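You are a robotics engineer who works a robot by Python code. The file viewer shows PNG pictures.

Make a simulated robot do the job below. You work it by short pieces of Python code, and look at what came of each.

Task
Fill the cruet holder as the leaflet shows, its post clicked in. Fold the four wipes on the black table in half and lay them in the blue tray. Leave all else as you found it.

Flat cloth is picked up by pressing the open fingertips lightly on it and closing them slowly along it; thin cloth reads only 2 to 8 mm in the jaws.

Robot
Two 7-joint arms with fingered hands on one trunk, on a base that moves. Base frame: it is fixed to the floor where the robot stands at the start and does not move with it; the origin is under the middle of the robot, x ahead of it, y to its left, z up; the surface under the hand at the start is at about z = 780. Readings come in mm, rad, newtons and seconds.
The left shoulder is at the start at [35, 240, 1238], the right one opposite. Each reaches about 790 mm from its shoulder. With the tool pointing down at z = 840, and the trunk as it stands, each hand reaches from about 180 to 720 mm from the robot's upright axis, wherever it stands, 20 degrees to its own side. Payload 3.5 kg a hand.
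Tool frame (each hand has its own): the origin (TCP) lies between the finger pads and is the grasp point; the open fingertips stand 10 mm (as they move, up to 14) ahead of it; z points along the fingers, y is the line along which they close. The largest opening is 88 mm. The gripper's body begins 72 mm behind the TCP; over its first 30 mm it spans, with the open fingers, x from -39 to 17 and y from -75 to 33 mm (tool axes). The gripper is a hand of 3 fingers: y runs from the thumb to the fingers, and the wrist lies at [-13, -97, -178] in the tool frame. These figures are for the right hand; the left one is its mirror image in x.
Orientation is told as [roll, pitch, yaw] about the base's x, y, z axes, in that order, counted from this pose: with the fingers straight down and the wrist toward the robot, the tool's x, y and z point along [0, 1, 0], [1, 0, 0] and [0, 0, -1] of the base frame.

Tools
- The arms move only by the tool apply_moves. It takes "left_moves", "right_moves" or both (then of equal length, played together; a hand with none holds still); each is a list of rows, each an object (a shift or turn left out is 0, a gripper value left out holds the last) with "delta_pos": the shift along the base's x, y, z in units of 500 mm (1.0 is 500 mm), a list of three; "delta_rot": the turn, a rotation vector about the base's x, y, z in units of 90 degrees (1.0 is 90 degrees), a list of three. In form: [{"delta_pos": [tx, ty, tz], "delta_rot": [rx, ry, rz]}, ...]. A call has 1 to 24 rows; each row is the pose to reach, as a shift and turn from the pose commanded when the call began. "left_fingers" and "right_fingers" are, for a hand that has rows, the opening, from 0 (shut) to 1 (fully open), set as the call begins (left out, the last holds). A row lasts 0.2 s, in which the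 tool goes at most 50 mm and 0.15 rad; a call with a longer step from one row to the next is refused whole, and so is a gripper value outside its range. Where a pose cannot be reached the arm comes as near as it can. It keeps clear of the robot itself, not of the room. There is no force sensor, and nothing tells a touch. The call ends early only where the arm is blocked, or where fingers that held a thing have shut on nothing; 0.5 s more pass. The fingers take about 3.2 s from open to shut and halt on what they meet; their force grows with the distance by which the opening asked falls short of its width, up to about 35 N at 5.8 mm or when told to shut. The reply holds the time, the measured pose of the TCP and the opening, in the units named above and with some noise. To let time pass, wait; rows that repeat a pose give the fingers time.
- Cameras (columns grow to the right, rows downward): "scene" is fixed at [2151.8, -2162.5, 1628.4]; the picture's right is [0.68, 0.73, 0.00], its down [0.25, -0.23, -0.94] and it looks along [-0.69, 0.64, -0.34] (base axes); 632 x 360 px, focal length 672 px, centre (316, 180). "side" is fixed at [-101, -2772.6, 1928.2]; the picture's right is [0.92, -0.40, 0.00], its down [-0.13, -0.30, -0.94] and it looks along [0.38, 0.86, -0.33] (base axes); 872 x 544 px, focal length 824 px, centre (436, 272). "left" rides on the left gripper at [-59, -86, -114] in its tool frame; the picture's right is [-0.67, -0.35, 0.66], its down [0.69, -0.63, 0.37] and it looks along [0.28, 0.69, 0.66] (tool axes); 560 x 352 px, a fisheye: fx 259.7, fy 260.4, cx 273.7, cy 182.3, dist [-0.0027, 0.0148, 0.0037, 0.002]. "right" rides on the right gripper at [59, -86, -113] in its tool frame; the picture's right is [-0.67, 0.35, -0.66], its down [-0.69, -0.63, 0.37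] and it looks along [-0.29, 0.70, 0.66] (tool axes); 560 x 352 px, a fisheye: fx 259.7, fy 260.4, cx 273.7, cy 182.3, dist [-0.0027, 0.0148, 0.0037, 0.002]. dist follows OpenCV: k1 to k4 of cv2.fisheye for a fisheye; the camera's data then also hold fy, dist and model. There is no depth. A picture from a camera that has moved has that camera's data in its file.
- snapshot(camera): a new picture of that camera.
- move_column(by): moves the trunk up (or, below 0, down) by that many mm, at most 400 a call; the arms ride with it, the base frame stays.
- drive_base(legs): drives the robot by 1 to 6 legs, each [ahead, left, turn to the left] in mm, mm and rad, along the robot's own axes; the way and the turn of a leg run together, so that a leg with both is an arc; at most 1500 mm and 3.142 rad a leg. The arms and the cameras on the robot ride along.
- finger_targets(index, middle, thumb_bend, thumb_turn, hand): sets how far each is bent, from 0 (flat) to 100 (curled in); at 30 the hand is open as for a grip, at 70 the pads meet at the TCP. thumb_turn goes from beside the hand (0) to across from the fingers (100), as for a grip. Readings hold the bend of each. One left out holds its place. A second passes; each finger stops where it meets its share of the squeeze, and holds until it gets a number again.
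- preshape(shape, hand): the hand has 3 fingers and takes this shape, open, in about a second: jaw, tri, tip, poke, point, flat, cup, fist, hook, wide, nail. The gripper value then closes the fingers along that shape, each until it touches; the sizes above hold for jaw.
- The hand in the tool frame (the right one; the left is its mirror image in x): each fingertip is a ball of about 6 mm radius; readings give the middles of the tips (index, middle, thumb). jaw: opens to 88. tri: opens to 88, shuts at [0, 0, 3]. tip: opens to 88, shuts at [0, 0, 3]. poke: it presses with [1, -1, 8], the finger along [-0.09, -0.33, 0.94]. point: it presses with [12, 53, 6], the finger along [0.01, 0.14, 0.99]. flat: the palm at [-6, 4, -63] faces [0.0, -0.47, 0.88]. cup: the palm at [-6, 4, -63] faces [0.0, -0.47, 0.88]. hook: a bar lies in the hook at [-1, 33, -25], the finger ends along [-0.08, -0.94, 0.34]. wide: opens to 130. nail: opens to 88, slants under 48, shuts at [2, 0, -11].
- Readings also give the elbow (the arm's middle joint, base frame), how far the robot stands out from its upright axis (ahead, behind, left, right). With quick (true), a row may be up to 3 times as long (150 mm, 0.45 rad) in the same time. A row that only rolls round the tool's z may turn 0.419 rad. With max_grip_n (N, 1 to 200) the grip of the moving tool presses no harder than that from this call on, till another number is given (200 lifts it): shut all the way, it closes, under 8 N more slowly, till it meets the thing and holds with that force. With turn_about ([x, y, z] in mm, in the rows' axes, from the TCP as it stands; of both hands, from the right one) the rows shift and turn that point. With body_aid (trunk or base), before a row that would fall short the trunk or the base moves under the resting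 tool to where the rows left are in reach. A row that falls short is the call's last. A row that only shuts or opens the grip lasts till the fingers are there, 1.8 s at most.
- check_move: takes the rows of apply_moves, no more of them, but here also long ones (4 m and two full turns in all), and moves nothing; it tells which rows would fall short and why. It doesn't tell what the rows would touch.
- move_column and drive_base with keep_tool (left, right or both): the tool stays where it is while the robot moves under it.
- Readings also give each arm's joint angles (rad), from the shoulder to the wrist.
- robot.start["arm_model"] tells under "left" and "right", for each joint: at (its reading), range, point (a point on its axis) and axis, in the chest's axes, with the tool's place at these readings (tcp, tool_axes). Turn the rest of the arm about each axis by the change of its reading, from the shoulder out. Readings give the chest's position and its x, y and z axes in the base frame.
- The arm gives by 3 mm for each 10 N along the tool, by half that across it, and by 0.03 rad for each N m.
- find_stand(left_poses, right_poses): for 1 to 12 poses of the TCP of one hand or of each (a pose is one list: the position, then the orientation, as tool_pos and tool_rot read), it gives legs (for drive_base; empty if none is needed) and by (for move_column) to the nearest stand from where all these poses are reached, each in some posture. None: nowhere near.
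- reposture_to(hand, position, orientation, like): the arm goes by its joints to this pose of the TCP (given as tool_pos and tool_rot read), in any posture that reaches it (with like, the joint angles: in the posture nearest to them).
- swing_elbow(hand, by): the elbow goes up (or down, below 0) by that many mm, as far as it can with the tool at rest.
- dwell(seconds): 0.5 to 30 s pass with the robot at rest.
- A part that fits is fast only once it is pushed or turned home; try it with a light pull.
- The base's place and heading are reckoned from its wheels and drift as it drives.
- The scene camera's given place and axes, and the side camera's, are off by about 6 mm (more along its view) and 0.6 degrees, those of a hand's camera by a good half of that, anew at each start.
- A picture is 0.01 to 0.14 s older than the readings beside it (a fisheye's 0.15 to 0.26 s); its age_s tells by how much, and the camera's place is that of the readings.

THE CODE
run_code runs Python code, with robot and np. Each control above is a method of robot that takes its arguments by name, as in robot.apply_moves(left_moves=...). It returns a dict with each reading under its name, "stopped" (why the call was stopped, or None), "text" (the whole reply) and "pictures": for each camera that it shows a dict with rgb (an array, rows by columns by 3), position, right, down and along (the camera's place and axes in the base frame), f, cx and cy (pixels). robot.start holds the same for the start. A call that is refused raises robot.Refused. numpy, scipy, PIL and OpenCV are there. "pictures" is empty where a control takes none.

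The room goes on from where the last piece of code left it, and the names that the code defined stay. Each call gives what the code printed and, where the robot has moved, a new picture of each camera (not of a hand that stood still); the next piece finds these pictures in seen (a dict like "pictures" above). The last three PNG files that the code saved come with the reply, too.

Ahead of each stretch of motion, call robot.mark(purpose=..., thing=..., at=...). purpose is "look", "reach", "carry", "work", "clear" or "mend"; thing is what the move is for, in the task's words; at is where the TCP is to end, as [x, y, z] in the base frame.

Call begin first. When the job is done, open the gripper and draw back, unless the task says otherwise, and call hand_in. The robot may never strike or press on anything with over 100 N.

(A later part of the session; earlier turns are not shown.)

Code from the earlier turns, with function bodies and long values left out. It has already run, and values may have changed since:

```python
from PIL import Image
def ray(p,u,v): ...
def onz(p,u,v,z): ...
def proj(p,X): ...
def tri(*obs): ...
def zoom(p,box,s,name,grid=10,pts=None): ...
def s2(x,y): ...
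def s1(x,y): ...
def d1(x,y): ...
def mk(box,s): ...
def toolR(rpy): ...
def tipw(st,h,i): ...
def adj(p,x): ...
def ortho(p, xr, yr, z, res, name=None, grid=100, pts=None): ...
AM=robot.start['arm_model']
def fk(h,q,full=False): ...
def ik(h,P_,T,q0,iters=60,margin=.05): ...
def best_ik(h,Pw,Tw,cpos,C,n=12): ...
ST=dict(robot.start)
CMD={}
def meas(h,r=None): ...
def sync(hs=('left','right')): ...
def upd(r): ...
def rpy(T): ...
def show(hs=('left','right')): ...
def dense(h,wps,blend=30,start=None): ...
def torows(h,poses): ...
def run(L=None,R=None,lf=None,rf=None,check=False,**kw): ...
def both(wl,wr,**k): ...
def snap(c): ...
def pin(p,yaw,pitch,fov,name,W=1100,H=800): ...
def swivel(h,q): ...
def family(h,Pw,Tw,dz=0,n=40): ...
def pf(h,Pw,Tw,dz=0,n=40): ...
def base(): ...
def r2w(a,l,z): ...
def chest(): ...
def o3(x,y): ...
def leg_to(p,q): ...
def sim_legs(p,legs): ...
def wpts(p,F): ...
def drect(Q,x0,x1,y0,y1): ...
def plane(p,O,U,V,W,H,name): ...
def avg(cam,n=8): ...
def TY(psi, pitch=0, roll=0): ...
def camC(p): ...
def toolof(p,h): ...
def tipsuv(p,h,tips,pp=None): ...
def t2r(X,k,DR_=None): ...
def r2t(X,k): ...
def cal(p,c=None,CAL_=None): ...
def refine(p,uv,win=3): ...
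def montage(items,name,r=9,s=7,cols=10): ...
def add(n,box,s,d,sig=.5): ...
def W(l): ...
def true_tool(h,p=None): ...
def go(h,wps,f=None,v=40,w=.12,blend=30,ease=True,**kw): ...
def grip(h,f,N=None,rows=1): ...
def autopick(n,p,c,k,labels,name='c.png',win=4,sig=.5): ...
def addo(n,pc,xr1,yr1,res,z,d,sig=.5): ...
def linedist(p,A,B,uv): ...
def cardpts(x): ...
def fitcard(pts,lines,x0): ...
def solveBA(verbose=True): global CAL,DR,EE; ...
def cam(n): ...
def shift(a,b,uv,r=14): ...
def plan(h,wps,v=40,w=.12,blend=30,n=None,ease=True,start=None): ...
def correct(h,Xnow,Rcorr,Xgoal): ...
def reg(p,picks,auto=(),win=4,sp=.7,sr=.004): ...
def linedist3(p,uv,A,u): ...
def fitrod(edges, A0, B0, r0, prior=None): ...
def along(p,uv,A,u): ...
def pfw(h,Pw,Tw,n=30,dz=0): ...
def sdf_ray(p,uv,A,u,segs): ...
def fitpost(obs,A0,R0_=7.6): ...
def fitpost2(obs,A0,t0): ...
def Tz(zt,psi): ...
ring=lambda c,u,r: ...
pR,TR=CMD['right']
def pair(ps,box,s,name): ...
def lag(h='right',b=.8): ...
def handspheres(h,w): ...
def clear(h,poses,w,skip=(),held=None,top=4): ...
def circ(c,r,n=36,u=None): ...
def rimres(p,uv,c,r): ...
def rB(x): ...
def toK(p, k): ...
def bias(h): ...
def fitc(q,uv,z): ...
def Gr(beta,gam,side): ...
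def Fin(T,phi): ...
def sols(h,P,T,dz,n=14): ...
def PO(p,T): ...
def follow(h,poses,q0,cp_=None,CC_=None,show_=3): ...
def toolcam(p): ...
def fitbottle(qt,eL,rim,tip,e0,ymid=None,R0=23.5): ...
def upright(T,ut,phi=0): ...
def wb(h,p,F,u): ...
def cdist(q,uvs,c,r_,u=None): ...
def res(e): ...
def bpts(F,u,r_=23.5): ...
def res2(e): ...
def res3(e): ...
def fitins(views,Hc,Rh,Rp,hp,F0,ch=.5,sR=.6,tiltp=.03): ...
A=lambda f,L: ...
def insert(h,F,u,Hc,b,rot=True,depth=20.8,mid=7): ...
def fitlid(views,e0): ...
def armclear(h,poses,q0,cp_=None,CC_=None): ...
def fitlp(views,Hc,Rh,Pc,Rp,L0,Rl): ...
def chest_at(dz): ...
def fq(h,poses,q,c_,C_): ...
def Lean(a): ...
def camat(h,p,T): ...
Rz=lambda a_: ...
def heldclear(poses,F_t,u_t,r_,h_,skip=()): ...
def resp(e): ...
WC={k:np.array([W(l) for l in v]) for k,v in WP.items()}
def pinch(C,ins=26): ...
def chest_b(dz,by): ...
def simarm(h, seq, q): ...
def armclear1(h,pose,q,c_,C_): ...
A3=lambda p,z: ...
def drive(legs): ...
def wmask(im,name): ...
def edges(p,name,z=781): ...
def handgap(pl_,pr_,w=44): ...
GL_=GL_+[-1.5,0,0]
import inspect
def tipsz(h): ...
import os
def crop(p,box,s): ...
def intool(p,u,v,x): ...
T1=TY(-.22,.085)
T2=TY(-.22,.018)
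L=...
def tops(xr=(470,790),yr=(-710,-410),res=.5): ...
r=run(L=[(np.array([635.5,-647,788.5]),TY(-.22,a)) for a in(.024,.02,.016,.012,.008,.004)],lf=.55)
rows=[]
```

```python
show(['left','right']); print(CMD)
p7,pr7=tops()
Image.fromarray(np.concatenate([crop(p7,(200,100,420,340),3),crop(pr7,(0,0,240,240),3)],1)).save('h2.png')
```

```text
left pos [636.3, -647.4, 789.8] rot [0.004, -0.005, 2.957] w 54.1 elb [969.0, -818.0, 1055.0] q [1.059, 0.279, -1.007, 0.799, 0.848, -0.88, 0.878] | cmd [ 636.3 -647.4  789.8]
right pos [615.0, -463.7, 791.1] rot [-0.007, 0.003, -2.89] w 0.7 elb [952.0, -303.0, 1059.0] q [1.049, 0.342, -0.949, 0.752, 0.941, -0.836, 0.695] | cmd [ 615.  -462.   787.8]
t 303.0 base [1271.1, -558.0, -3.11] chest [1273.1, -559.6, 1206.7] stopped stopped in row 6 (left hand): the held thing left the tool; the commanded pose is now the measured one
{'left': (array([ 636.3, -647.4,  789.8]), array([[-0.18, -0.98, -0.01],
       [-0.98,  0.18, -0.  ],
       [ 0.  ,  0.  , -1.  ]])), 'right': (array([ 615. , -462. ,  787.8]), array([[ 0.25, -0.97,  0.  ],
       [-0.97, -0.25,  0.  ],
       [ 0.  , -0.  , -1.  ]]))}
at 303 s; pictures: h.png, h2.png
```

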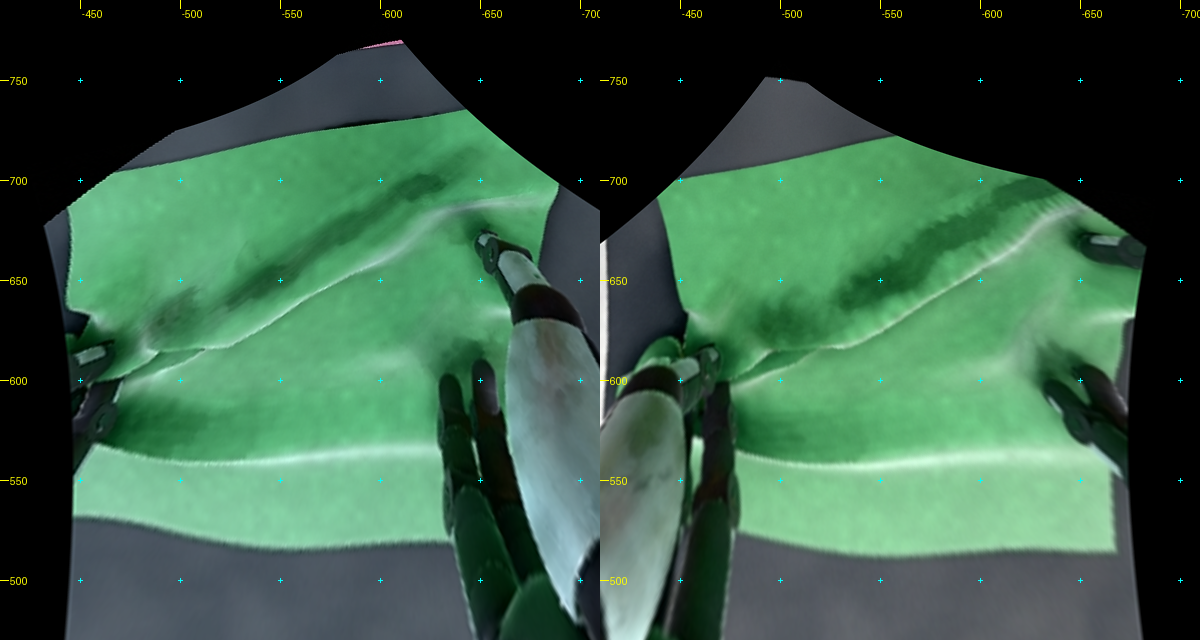

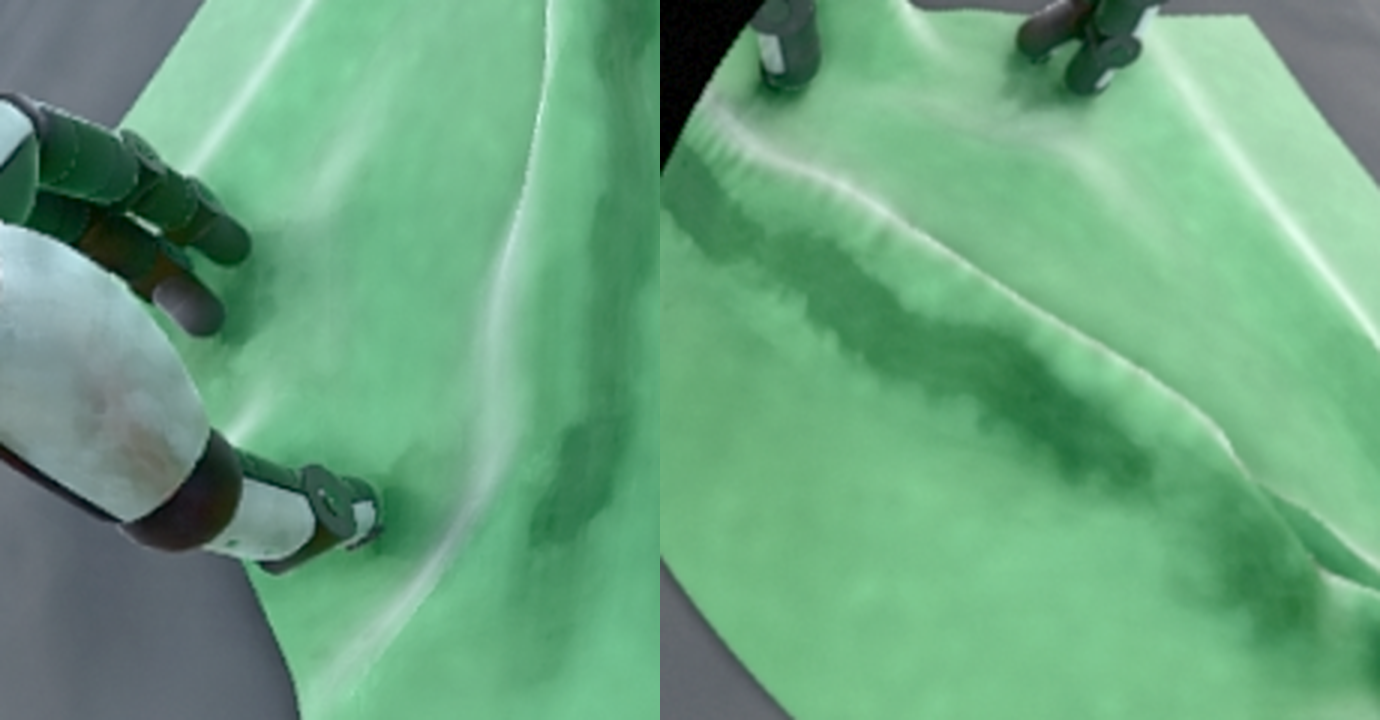

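```python
T1=TY(-.22,-.02)
r=run(L=[(np.array([636.3,-647.4,788.2]),T1)])
show(['left']); print(ST['left_fingertips'],ST['left_bend'],lag('left',0)); print(tipsz('left').round(1))
r=run(L=[(np.array([636.3,-647.4,788.0]),T1)]*4,lf=.33)
show(['left']); print(ST['left_fingertips'],ST['left_bend'],lag('left',0)); print(tipsz('left').round(1))
p8,pr8=tops()
Image.fromarray(np.concatenate([crop(p8,(200,100,420,340),3),crop(pr8,(0,0,240,240),3)],1)).save('h2.png')
```

```text
left pos [635.9, -647.2, 790.0] rot [0.0, 0.009, 2.957] w 50.1 elb [967.0, -813.0, 1058.0] q [1.072, 0.265, -1.004, 0.763, 0.88, -0.88, 0.848] | cmd [ 636.3 -647.4  788.2]
t 303.9 base [1271.2, -558.0, -3.11] chest [1274.3, -559.7, 1206.8] stopped None
[[-5.3, 29.9, 2.8], [9.0, 32.3, 3.0], [-0.2, -32.3, 2.1]] [48.0, 47.0, 48.0, 99.0] 1.8
[[ 607.5 -636.5  786.9]
 [ 602.5 -650.1  786.7]
 [ 667.7 -652.9  788.2]]
left pos [635.6, -646.4, 789.0] rot [-0.005, 0.016, 2.955] w 13.8 elb [967.0, -812.0, 1058.0] q [1.073, 0.264, -1.0, 0.757, 0.892, -0.88, 0.838] | cmd [ 636.3 -647.4  788. ]
t 305.9 base [1271.2, -557.9, -3.11] chest [1272.9, -559.4, 1206.8] stopped None
[[-5.0, 9.1, 2.4], [9.2, 13.8, 2.1], [0.0, -6.0, -0.7]] [70.0, 64.0, 65.0, 100.0] 1.0
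[[ 627.6 -639.8  786.5]
 [ 620.4 -652.9  786.6]
 [ 641.5 -647.5  789.8]]
at 306 s; pictures: scene, left, side, h.png, h2.png
```

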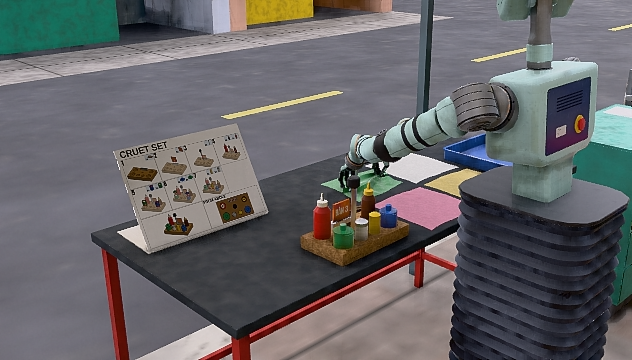

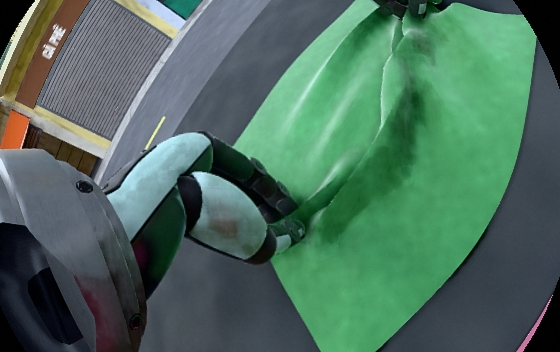

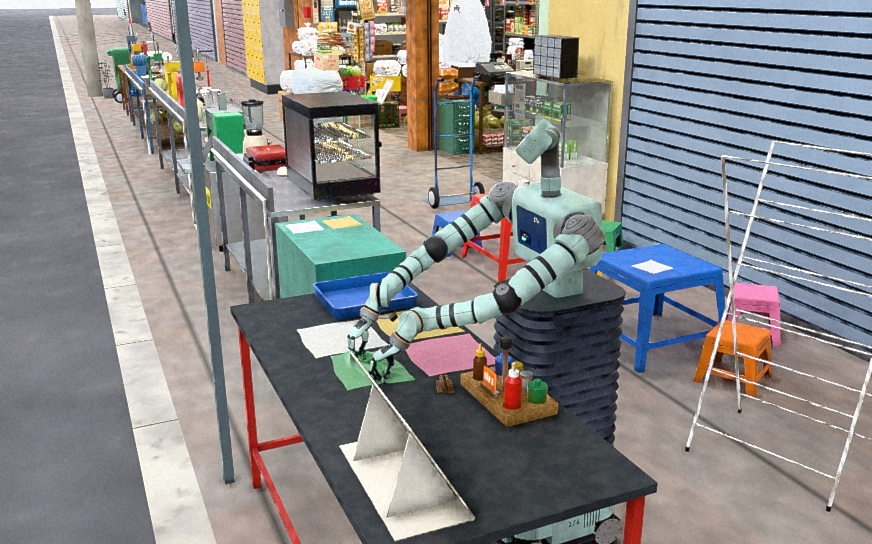

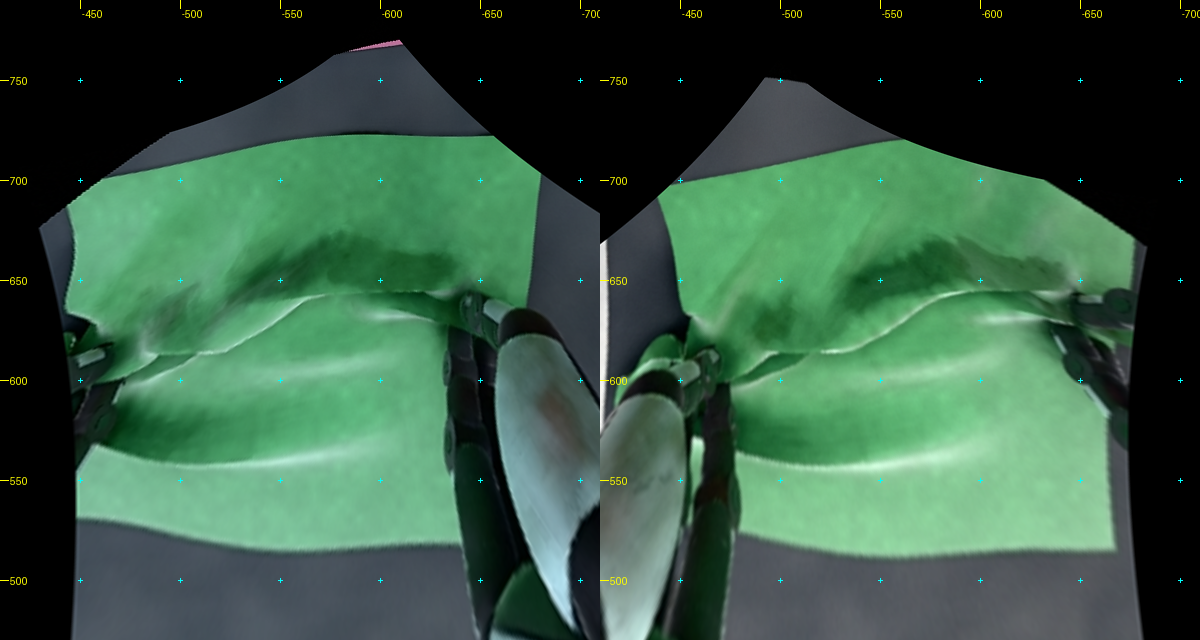

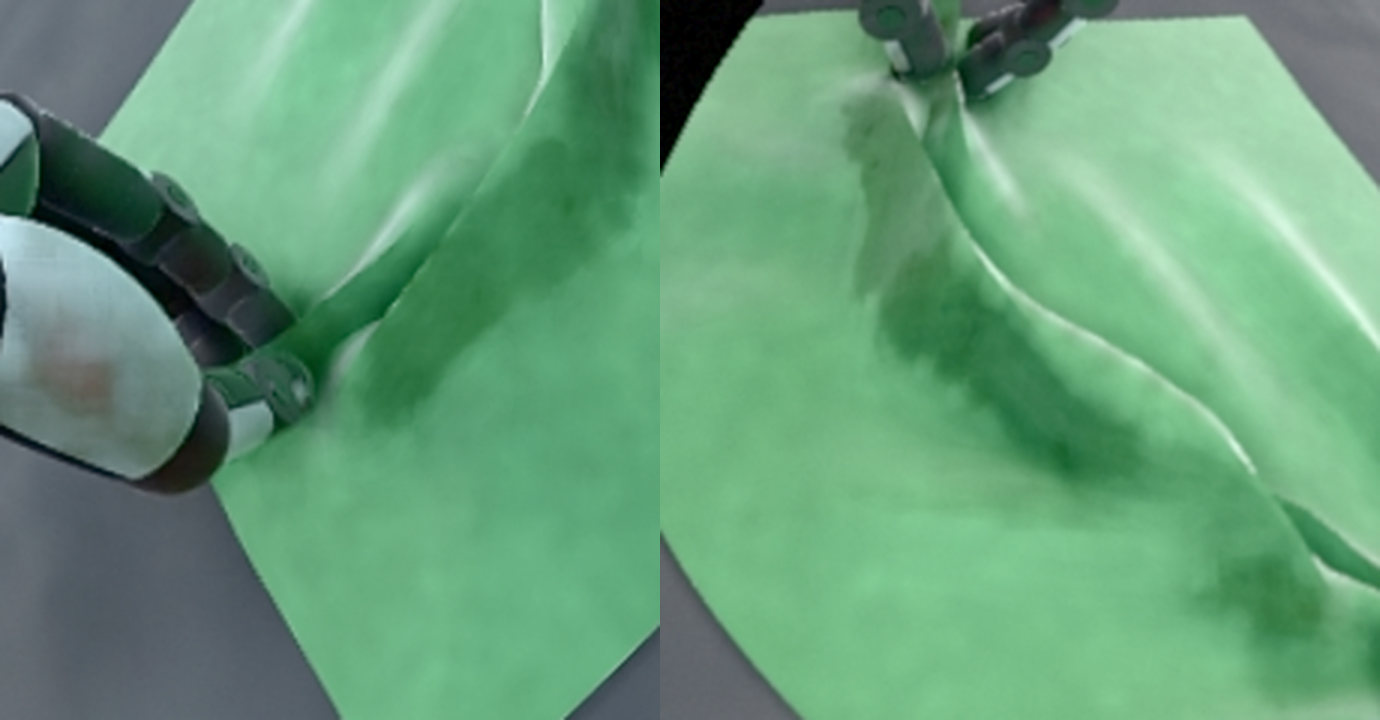

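```python
r=run(L=[(np.array([636.3,-647.4,788.3]),T1)]*4,lf=0.)
show(['left']); print(ST['left_fingertips'],ST['left_bend'],lag('left',0))
robot.mark(purpose='work',thing='green wipe',at=[632,-647,830])
TWL=TY(-.22,0); TWR=TY(.22,0)
r=run(**both([(np.array([634,-647,830.]),TWL)],[(np.array([622,-461,830.]),TWR)],v=12))
show(['left','right']); print(ST['left_fingertips'],ST['right_fingertips'])
```

```text
left pos [635.6, -647.2, 789.4] rot [-0.003, 0.016, 2.957] w 4.6 elb [967.0, -812.0, 1058.0] q [1.073, 0.265, -1.0, 0.759, 0.892, -0.881, 0.838] | cmd [ 636.3 -647.4  788.3]
t 307.6 base [1271.1, -557.9, -3.11] chest [1273.2, -559.6, 1206.8] stopped None
[[-5.5, 6.4, 2.6], [8.6, 8.2, 2.3], [-0.6, -2.2, 0.2]] [70.0, 68.0, 69.0, 100.0] 1.1
left pos [634.5, -647.7, 828.8] rot [-0.005, 0.0, 2.957] w 1.6 elb [965.0, -836.0, 1065.0] q [1.073, 0.344, -0.963, 0.946, 0.906, -1.021, 0.925] | cmd [ 634. -647.  830.]
right pos [622.0, -462.9, 833.0] rot [-0.007, 0.004, -2.89] w 0.0 elb [952.0, -272.0, 1065.0] q [1.035, 0.443, -0.915, 0.997, 0.955, -1.019, 0.827] | cmd [ 622. -461.  830.]
t 309.7 base [1271.1, -558.0, -3.11] chest [1272.2, -559.5, 1206.7] stopped None
[[-4.7, 6.7, 4.0], [10.9, 8.3, 1.5], [-0.2, -1.6, -0.6]] [[6.1, 11.2, 1.8], [-9.1, -1.9, 3.0], [3.2, 0.3, -0.3]]
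at 310 s; pictures: scene, right, left, side
```

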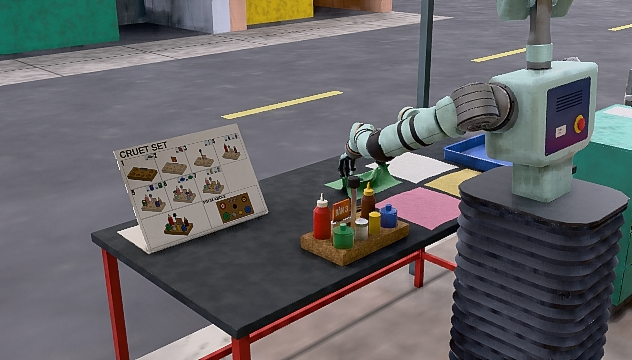

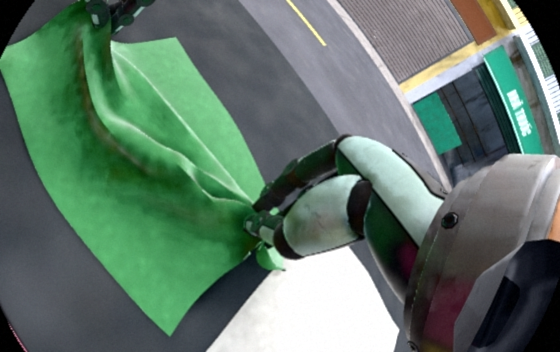

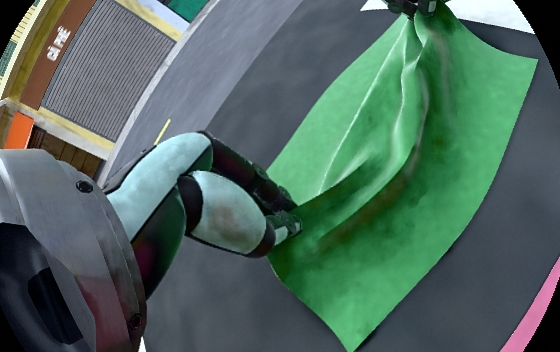

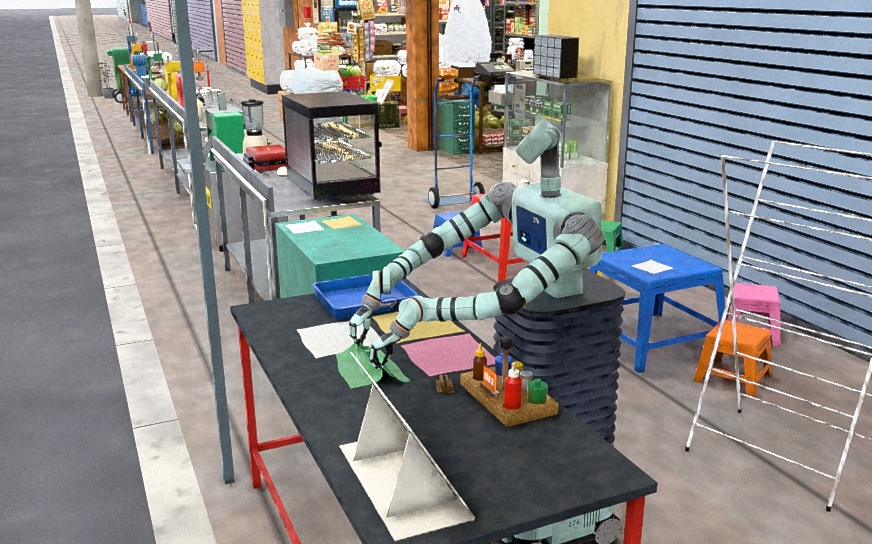

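```python
robot.mark(purpose='carry',thing='green wipe',at=[670,-560,965])
wl=[(np.array([632,-650,890.]),TWL),(np.array([645,-630,950.]),TY(-.24,.03)),(np.array([670,-560,965.]),TY(-.30,.05))]
wr=[(np.array([628,-459,887.]),TWR),(np.array([645,-437,947.]),TY(.20,.03)),(np.array([670,-367,962.]),TY(.14,.05))]
P=both(wl,wr,v=28,blend=25)
cp,CC=chest()
armclear('left',P['L'],np.array(ST['left_joint angles'])); print(handgap(P['L'][-1],P['R'][-1]))
r=run(check=True,**P)
```

```text
left arm [('knob', (50, 0, 7)), ('browncap', (74, 0, 11)), ('post', (80, 0, 7)), ('brown', (119, 0, 11))] elbow [ 942. -827. 1104.] [ 1.21  0.35 -0.92  1.3   1.03 -1.45  1.2 ]
Traceback (most recent call last):
  File "code200", line 6, in <module>
    armclear('left',P['L'],np.array(ST['left_joint angles'])); print(handgap(P['L'][-1],P['R'][-1]))
                                                                     ~~~~~~~^^^^^^^^^^^^^^^^^^^^^^^
  File "code173", line 9, in handgap
    for (p,T),(q,U) in zip(pl_,pr_):
        ^^^^^
ValueError: too many values to unpack (expected 2)
at 310 s; pictures: none, as the robot has not moved
```

```python
print(handgap(P['L'],P['R']))
r=run(check=True,**P)
if 'every row is in reach' in r['text']:
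    r=run(**P); show(['left','right']); print(ST['left_fingertips'],ST['right_fingertips'])
    pl=avg('left',3); pr=avg('right',3); ps=avg('side',5); pc=avg('scene',5)
    Image.fromarray(np.concatenate([crop(ps,(320,250,440,370),6),crop(pc,(320,90,440,210),6)],1)).save('h.png')
```

```text
hand gap 54
None
every row is in reach
left fingertips at the last pose, as now bent (base frame): [[665.0, -554.0, 959.0], [660.0, -569.0, 961.0], [672.0, -560.0, 963.0]]
right fingertips at the last pose, as now bent (base frame): [[660.0, -377.0, 963.0], [670.0, -360.0, 962.0], [670.0, -373.0, 965.0]]
left pos [670.2, -560.7, 962.9] rot [-0.004, -0.052, 2.873] w 0.0 elb [945.0, -830.0, 1104.0] q [1.208, 0.361, -0.92, 1.325, 1.033, -1.445, 1.208] | cmd [ 670. -560.  965.]
right pos [669.1, -368.9, 964.3] rot [-0.005, -0.045, -2.97] w 0.0 elb [987.0, -150.0, 1109.0] q [0.955, 0.88, -0.764, 1.637, 1.169, -1.388, 1.105] | cmd [ 670. -367.  962.]
t 312.7 base [1271.2, -557.9, -3.11] chest [1272.2, -558.9, 1206.7] stopped None
[[-4.7, 6.7, 4.0], [12.7, 6.1, 2.4], [-2.4, -0.5, 0.9]] [[6.1, 11.2, 1.8], [-9.1, -1.9, 3.0], [5.8, 0.3, 0.3]]
at 313 s; pictures: scene, right, left, side, h.png
```

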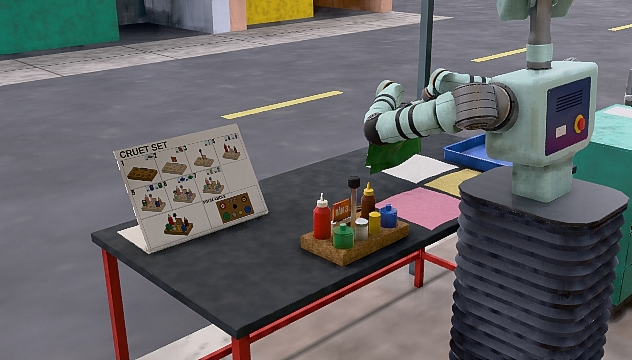

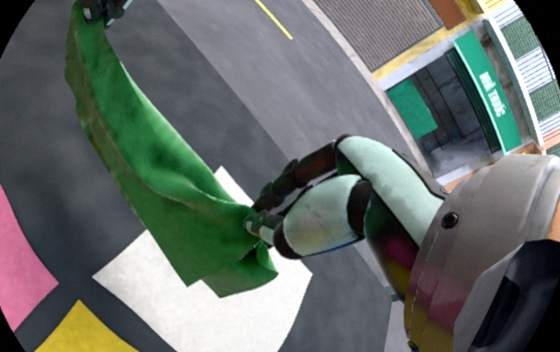

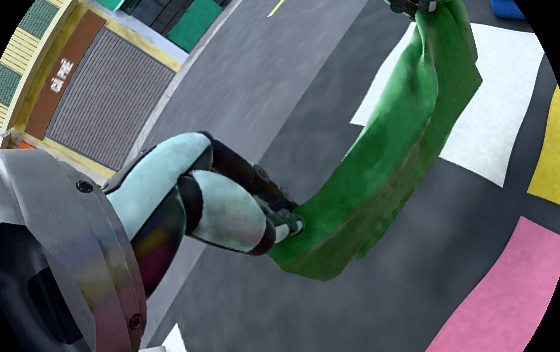

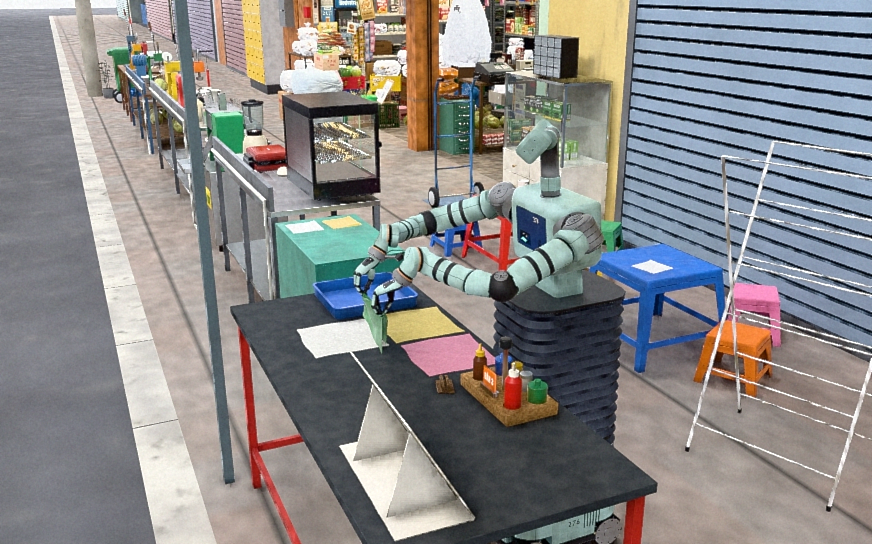

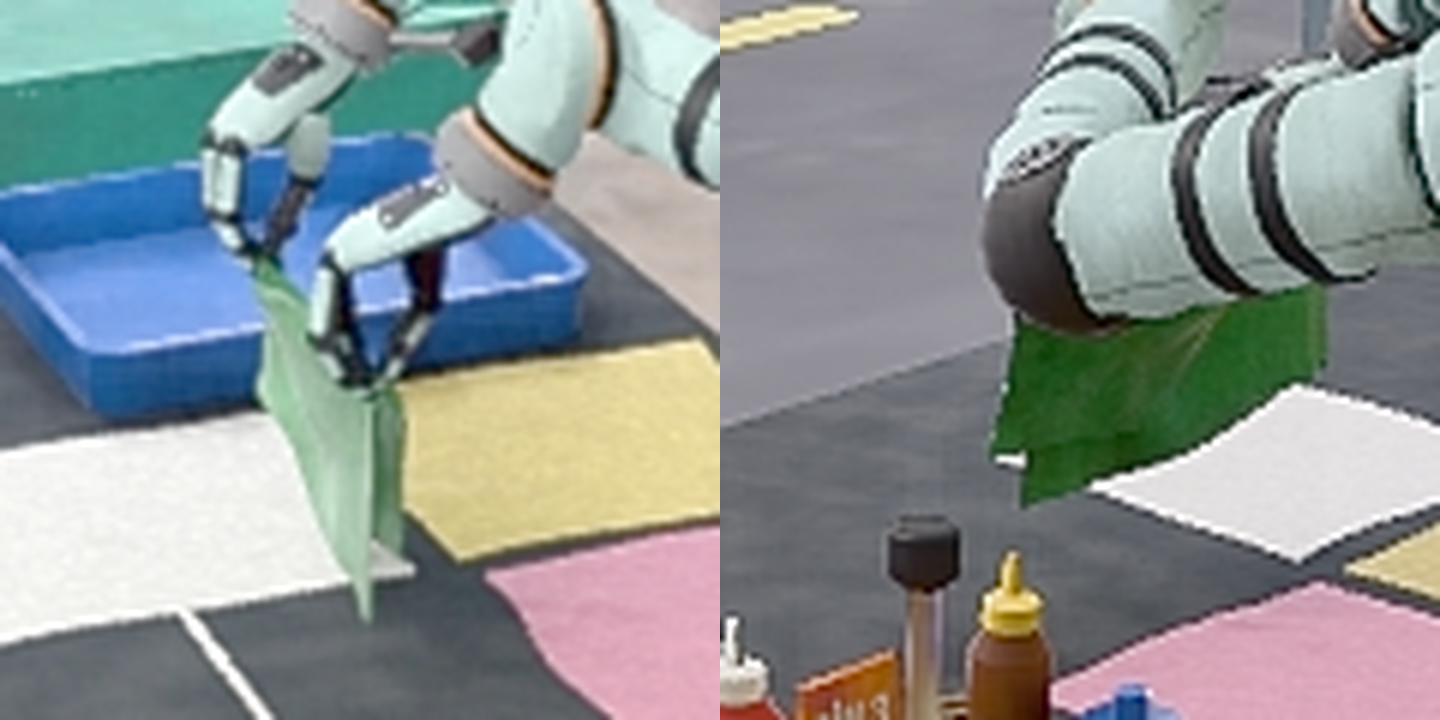

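```python
cs,cc=cal(ps),cal(pc); cl,cr=cal(pl),cal(pr)
print('farL',tri((cs,380.7,353.3),(cc,370.2,173.7)))
print('nearL',tri((cs,386.5,342),(cc,365,165.7)))
Image.fromarray(np.concatenate([crop(pl,(240,0,520,300),3),crop(pr,(40,0,320,300),3)],1)).save('h.png')
for n,X in(('a',tri((cs,380.7,353.3),(cc,370.2,173.7))[0]),('b',tri((cs,386.5,342),(cc,365,165.7))[0])): print(n,proj(cl,X[None]),proj(cr,X[None]))
```

```text
farL (array([ 684.17, -555.41,  829.09]), [0.7961141963258307, 0.7961141963260853])
nearL (array([ 692.89, -589.41,  874.25]), [4.694913864464789, 4.694913864464683])
a [383.81 265.28] [ 58.35 126.24]
b [347.81 295.88] [39.37 75.62]
at 313 s; pictures: h.png
```

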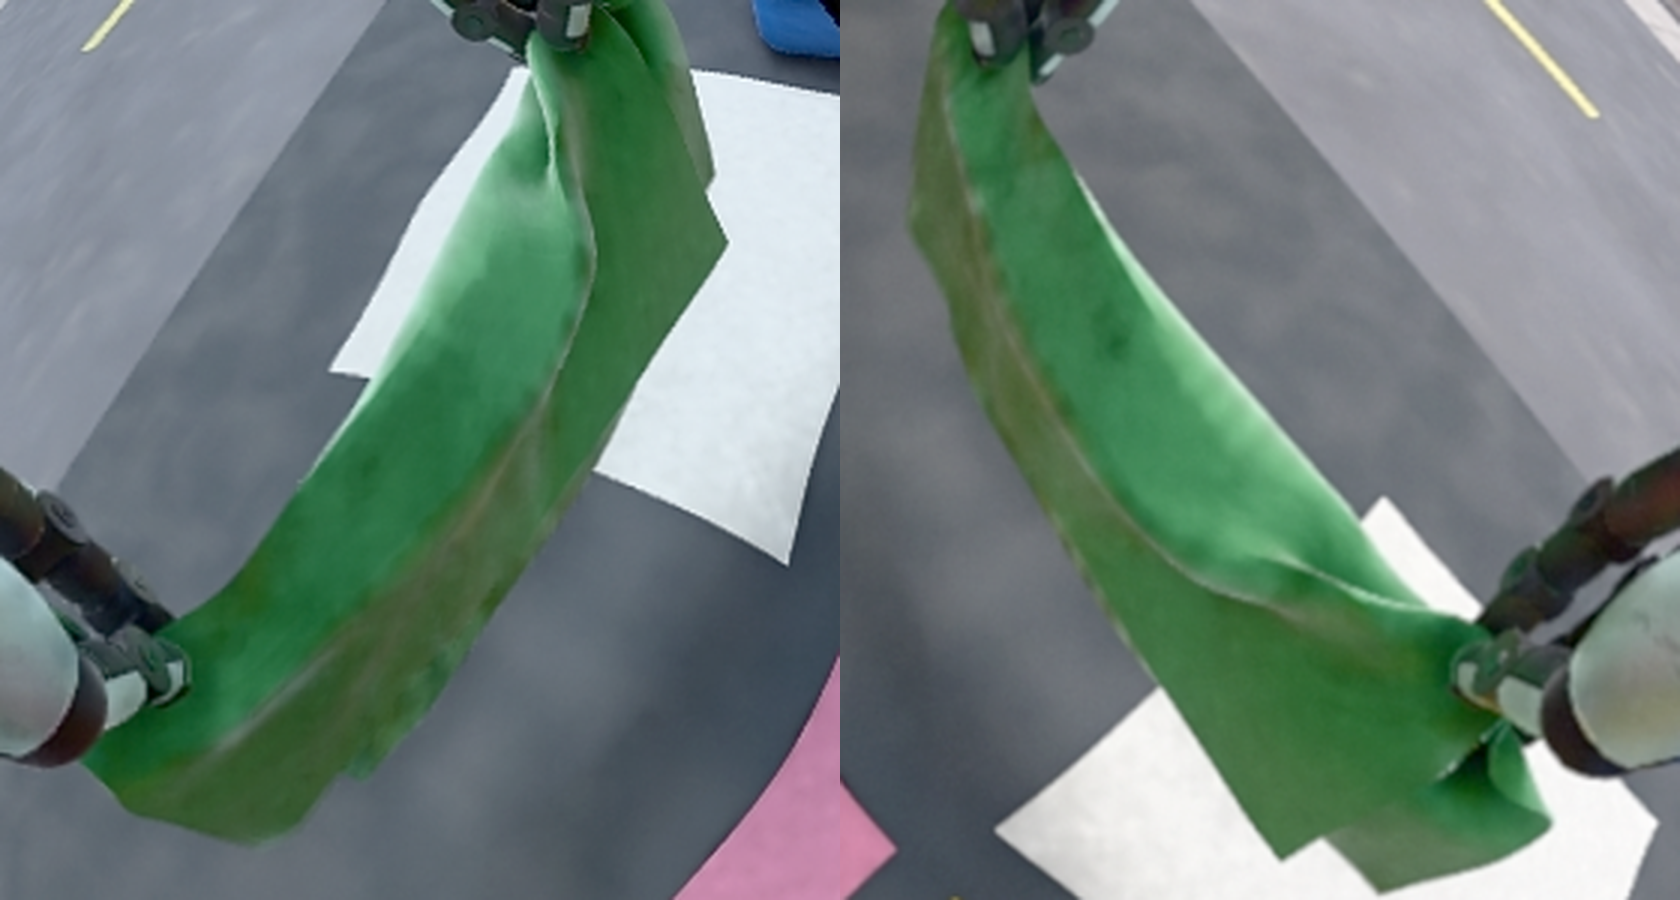

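```python
for n,a,b in(('nearR',(482,80.5),(187.2,286.2)),('farR',(477.5,59.5),(219.8,296.8)),('nearL',(325.2,281.5),(62.8,75.5)),('farL',(361.2,258.8),(75.5,104.5))):
    X,e=tri((cl,*a),(cr,*b)); print(n,X.round(1),np.round(e,1),proj(cs,X[None]).round(1),proj(cc,X[None]).round(1))
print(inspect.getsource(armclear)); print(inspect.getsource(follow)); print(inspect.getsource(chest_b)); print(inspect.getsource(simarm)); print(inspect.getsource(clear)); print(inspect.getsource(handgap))
print(GL_.shape if hasattr(GL_,'shape') else GL_)
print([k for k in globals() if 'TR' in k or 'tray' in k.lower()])
```

```text
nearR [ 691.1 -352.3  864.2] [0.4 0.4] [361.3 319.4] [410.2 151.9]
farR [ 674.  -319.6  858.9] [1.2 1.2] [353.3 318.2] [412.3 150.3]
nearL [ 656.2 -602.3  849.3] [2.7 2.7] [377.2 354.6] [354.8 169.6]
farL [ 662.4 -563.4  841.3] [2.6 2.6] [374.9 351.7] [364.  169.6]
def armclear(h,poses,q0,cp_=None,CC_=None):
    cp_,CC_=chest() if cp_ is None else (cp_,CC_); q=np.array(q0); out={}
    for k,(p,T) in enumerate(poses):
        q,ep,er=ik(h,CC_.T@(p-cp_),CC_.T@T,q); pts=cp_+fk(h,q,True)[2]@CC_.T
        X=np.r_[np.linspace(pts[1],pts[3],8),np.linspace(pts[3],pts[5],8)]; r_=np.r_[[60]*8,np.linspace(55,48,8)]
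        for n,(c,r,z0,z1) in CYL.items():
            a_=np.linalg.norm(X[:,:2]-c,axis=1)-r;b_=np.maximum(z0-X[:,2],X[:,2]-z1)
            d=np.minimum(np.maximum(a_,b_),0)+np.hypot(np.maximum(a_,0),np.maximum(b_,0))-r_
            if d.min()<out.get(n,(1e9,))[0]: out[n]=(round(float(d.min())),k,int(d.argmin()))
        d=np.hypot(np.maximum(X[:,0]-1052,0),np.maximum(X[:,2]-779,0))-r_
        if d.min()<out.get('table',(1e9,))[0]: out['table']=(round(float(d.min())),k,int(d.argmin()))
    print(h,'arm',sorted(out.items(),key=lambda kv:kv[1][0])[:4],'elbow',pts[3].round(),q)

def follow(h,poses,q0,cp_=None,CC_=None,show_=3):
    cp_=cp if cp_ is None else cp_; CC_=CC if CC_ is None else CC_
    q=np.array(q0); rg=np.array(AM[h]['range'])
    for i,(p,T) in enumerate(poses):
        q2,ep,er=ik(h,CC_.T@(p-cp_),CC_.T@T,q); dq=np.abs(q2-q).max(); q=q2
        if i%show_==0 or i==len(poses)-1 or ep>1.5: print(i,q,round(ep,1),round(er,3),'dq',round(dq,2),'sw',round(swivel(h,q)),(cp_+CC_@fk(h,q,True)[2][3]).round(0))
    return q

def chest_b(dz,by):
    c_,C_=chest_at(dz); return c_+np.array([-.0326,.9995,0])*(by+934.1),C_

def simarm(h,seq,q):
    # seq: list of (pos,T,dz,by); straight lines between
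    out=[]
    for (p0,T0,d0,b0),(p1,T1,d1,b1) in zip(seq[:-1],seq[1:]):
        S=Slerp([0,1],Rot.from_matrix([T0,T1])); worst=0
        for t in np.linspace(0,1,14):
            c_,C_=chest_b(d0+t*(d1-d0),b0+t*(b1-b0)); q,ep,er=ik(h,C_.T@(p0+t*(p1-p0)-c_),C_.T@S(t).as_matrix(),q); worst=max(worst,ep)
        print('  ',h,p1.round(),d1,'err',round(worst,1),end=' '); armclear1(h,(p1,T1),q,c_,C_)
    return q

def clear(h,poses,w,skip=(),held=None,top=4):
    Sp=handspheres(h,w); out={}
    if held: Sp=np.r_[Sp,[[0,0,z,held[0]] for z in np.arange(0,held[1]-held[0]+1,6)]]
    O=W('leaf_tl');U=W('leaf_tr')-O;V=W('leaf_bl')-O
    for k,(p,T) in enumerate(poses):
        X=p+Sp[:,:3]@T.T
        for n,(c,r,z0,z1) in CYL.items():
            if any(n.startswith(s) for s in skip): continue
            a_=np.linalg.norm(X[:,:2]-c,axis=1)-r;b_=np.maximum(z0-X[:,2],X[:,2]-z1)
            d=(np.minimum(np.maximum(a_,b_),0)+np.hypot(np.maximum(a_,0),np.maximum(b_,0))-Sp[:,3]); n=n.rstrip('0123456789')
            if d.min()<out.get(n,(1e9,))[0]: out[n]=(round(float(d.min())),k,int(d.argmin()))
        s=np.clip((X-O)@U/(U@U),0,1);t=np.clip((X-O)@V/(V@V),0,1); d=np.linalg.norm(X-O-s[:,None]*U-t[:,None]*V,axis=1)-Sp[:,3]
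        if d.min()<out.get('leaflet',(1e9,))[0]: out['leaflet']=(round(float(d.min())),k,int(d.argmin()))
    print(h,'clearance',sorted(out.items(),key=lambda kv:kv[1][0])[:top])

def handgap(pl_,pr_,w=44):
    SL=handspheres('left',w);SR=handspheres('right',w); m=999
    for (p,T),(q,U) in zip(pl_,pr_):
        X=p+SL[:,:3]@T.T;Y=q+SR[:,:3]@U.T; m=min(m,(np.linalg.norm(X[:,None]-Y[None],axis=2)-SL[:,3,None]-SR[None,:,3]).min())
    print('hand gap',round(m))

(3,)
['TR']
at 313 s; pictures: none, as the robot has not moved
```

```python
print(TR)
cp,CC=chest(); sh=np.array([-.0326,.9995,0])*303; cpB=cp+sh; print(cpB,sh)
ql=np.array(ST['left_joint angles']); qr=np.array(ST['right_joint angles'])
sL=(CMD['left'][0]+sh,CMD['left'][1]); sR=(CMD['right'][0]+sh,CMD['right'][1])
a=np.array
wl=[(a([760,-180,990.]),TY(-.32,0)),(a([905,-88,985.]),TY(-.32,-.05)),(a([908,-88,917.]),TY(-.32,-.08)),(a([896,-88,885.]),TY(-.32,-.1)),(a([816,-88,795.]),TY(-.3,-.25))]
wr=[(a([760,13,988.]),TY(.12,0)),(a([908,105,982.]),TY(.12,-.05)),(a([912,105,914.]),TY(.12,-.08)),(a([910,105,883.]),TY(.12,-.1)),(a([814,105,793.]),TY(.14,-.25))]
PL=plan('left',wl,n=24,start=sL); PR=plan('right',wr,n=24,start=sR)
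follow('left',PL,ql,cpB,CC); follow('right',PR,qr,cpB,CC); handgap(PL,PR)
print(np.array(AM['left']['range']).T)
```

```text
[[ 0.56 -0.82  0.09]
 [-0.77 -0.48  0.42]
 [-0.31 -0.31 -0.9 ]]
[1262.32 -256.05 1206.7 ] [ -9.88 302.85   0.  ]
0 [ 1.22  0.34 -0.93  1.34  1.04 -1.49  1.25] 0.0 0.0 dq 0.05 sw 65 [ 932. -522. 1104.]
3 [ 1.22  0.28 -0.95  1.49  1.1  -1.7   1.45] 0.0 0.0 dq 0.07 sw 64 [ 932. -505. 1101.]
6 [ 1.24  0.2  -0.98  1.59  1.16 -1.9   1.67] 0.0 0.0 dq 0.07 sw 64 [ 934. -477. 1098.]
9 [ 1.24  0.09 -1.03  1.66  1.22 -2.07  1.89] 0.0 0.0 dq 0.07 sw 63 [ 941. -445. 1092.]
12 [ 1.25 -0.04 -1.1   1.67  1.28 -2.21  2.09] 0.0 0.0 dq 0.06 sw 63 [ 954. -407. 1086.]
15 [ 1.16 -0.06 -1.22  1.58  1.12 -2.03  2.02] 0.0 0.0 dq 0.08 sw 63 [ 968. -408. 1061.]
18 [ 1.15 -0.08 -1.26  1.33  1.03 -1.73  1.8 ] 0.0 0.0 dq 0.11 sw 65 [ 972. -404. 1056.]
21 [ 1.18 -0.19 -1.25  0.89  1.02 -1.41  1.49] 0.1 0.0 dq 0.18 sw 67 [ 982. -373. 1063.]
23 [ 1.19 -0.23 -1.24  0.77  1.03 -1.34  1.41] 0.1 0.0 dq 0.02 sw 67 [ 987. -361. 1066.]
0 [ 0.92  0.92 -0.75  1.69  1.18 -1.38  1.11] 0.0 0.0 dq 0.05 sw 71 [ 985.  165. 1109.]
3 [ 0.8   1.13 -0.68  1.92  1.28 -1.4   1.17] 0.0 0.0 dq 0.07 sw 76 [1029.  214. 1130.]
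6 [ 0.64  1.36 -0.59  2.11  1.34 -1.32  1.18] 0.0 0.0 dq 0.08 sw 84 [1083.  253. 1164.]
9 [ 0.37  1.64 -0.47  2.27  1.33 -1.07  1.16] 0.0 0.0 dq 0.11 sw 97 [1144.  275. 1224.]
12 [ 0.08  2.08 -0.49  2.37  1.04 -0.54  1.28] 0.1 0.0 dq 0.17 sw 126 [1173.  249. 1338.]
15 [ 0.04  1.8  -0.54  2.3   0.92 -0.69  1.25] 0.0 0.0 dq 0.11 sw 116 [1175.  276. 1257.]
18 [ 0.23  1.49 -0.68  2.07  1.08 -0.88  1.  ] 0.0 0.0 dq 0.09 sw 101 [1154.  275. 1167.]
21 [ 0.43  1.25 -0.79  1.76  1.23 -0.98  0.79] 0.0 0.0 dq 0.11 sw 92 [1108.  249. 1110.]
23 [ 0.46  1.21 -0.81  1.69  1.25 -0.99  0.75] 0.0 0.0 dq 0.01 sw 91 [1099.  242. 1101.]
hand gap 45
[[-1.15 -0.4  -2.57  0.03 -2.86 -2.86 -3.  ]
 [ 2.97  2.57  2.57  2.51  2.86  2.86  3.  ]]
at 313 s; pictures: none, as the robot has not moved
```

```python
robot.mark(purpose='carry',thing='green wipe',at=[905,-88,975])
drive([[0,-303,0]]); show(['left','right'])
for h in('left','right'): print(h,(np.array(ST[h+'_tool_pos'])-CMD[h][0]).round(1))
wl=[(a([760,-185,992.]),TY(-.32,0)),(a([900,-88,985.]),TY(-.32,-.05))]
wr=[(a([760,8,989.]),TY(.12,0)),(a([902,105,982.]),TY(.12,-.05))]
P=both(wl,wr,v=30,blend=60)
r=run(check=True,**P)
```

```text
stopped None [1261.   -264.1    -3.11]
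left pos [660.2, -262.8, 962.7] rot [-0.002, -0.051, 2.871] w 0.0 elb [935.0, -533.0, 1104.0] q [1.208, 0.36, -0.92, 1.325, 1.031, -1.445, 1.208] | cmd [ 659.8 -265.   965. ]
right pos [659.4, -71.0, 964.2] rot [-0.004, -0.051, -2.971] w 0.0 elb [978.0, 147.0, 1108.0] q [0.951, 0.881, -0.763, 1.641, 1.162, -1.386, 1.107] | cmd [660.18 -72.   962.  ]
t 315.8 base [1261.0, -264.1, -3.112] chest [1262.1, -261.4, 1206.7] stopped None
left [ 0.4  2.2 -2.3]
right [-0.8  1.   2.2]
every row is in reach
left fingertips at the last pose, as now bent (base frame): [[895.0, -80.0, 979.0], [891.0, -97.0, 981.0], [902.0, -84.0, 982.0]]
right fingertips at the last pose, as now bent (base frame): [[892.0, 97.0, 982.0], [902.0, 114.0, 982.0], [902.0, 100.0, 985.0]]
at 316 s; pictures: scene, right, left, side
```

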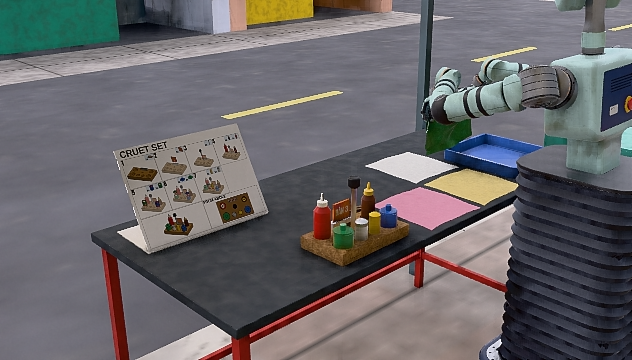

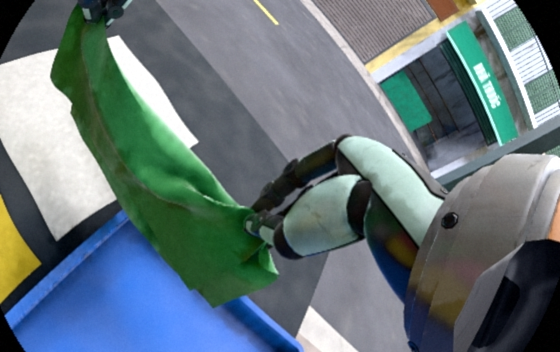

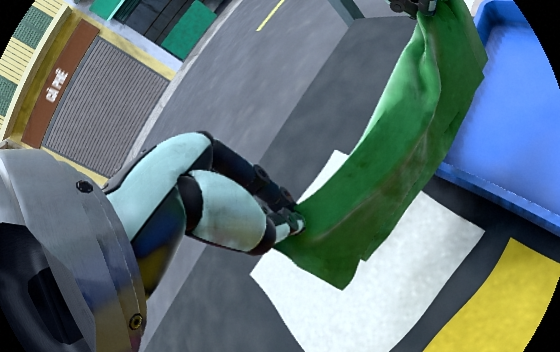

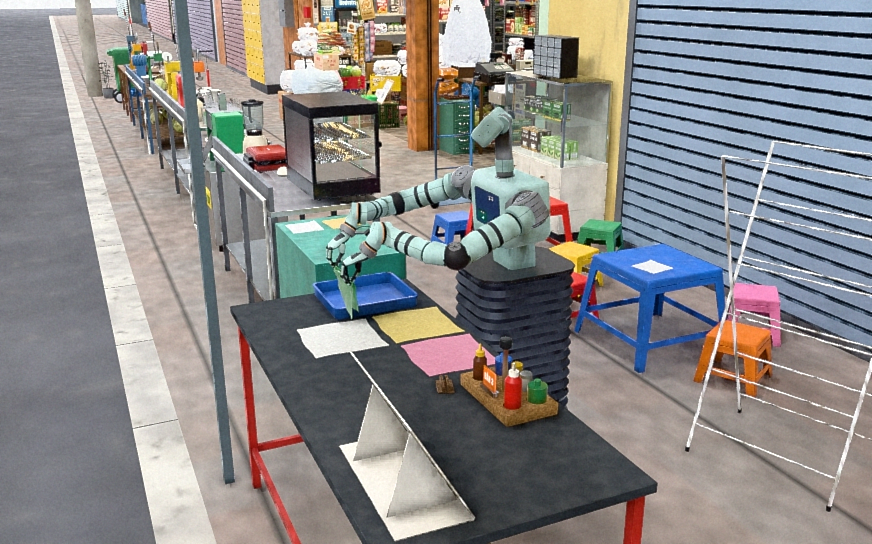

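```python
for h in CMD: CMD[h]=(CMD[h][0]+[0,2.7,0],CMD[h][1])
pl=avg('left',4); pr=avg('right',4); ps=avg('side',5); pc=avg('scene',5)
cs,cc=cal(ps),cal(pc); cl,cr=cal(pl),cal(pr)
Image.fromarray(np.concatenate([crop(pl,(240,0,520,310),3),crop(pr,(30,0,310,310),3)],1)).save('h.png')
Image.fromarray(np.concatenate([crop(ps,(300,230,420,340),6),crop(pc,(400,80,520,190),6)],1)).save('h2.png')
ortho(cl,(440,1000),(-440,200),781,1,'a.png',50); ortho(cr,(440,1000),(-440,200),781,1,'b.png',50,)
Image.fromarray(np.concatenate([np.array(Image.open('a.png')),np.array(Image.open('b.png'))],1)).save('h3.png'); os.remove('a.png'); os.remove('b.png')
```

```text
at 316 s; pictures: h.png, h2.png, h3.png
```

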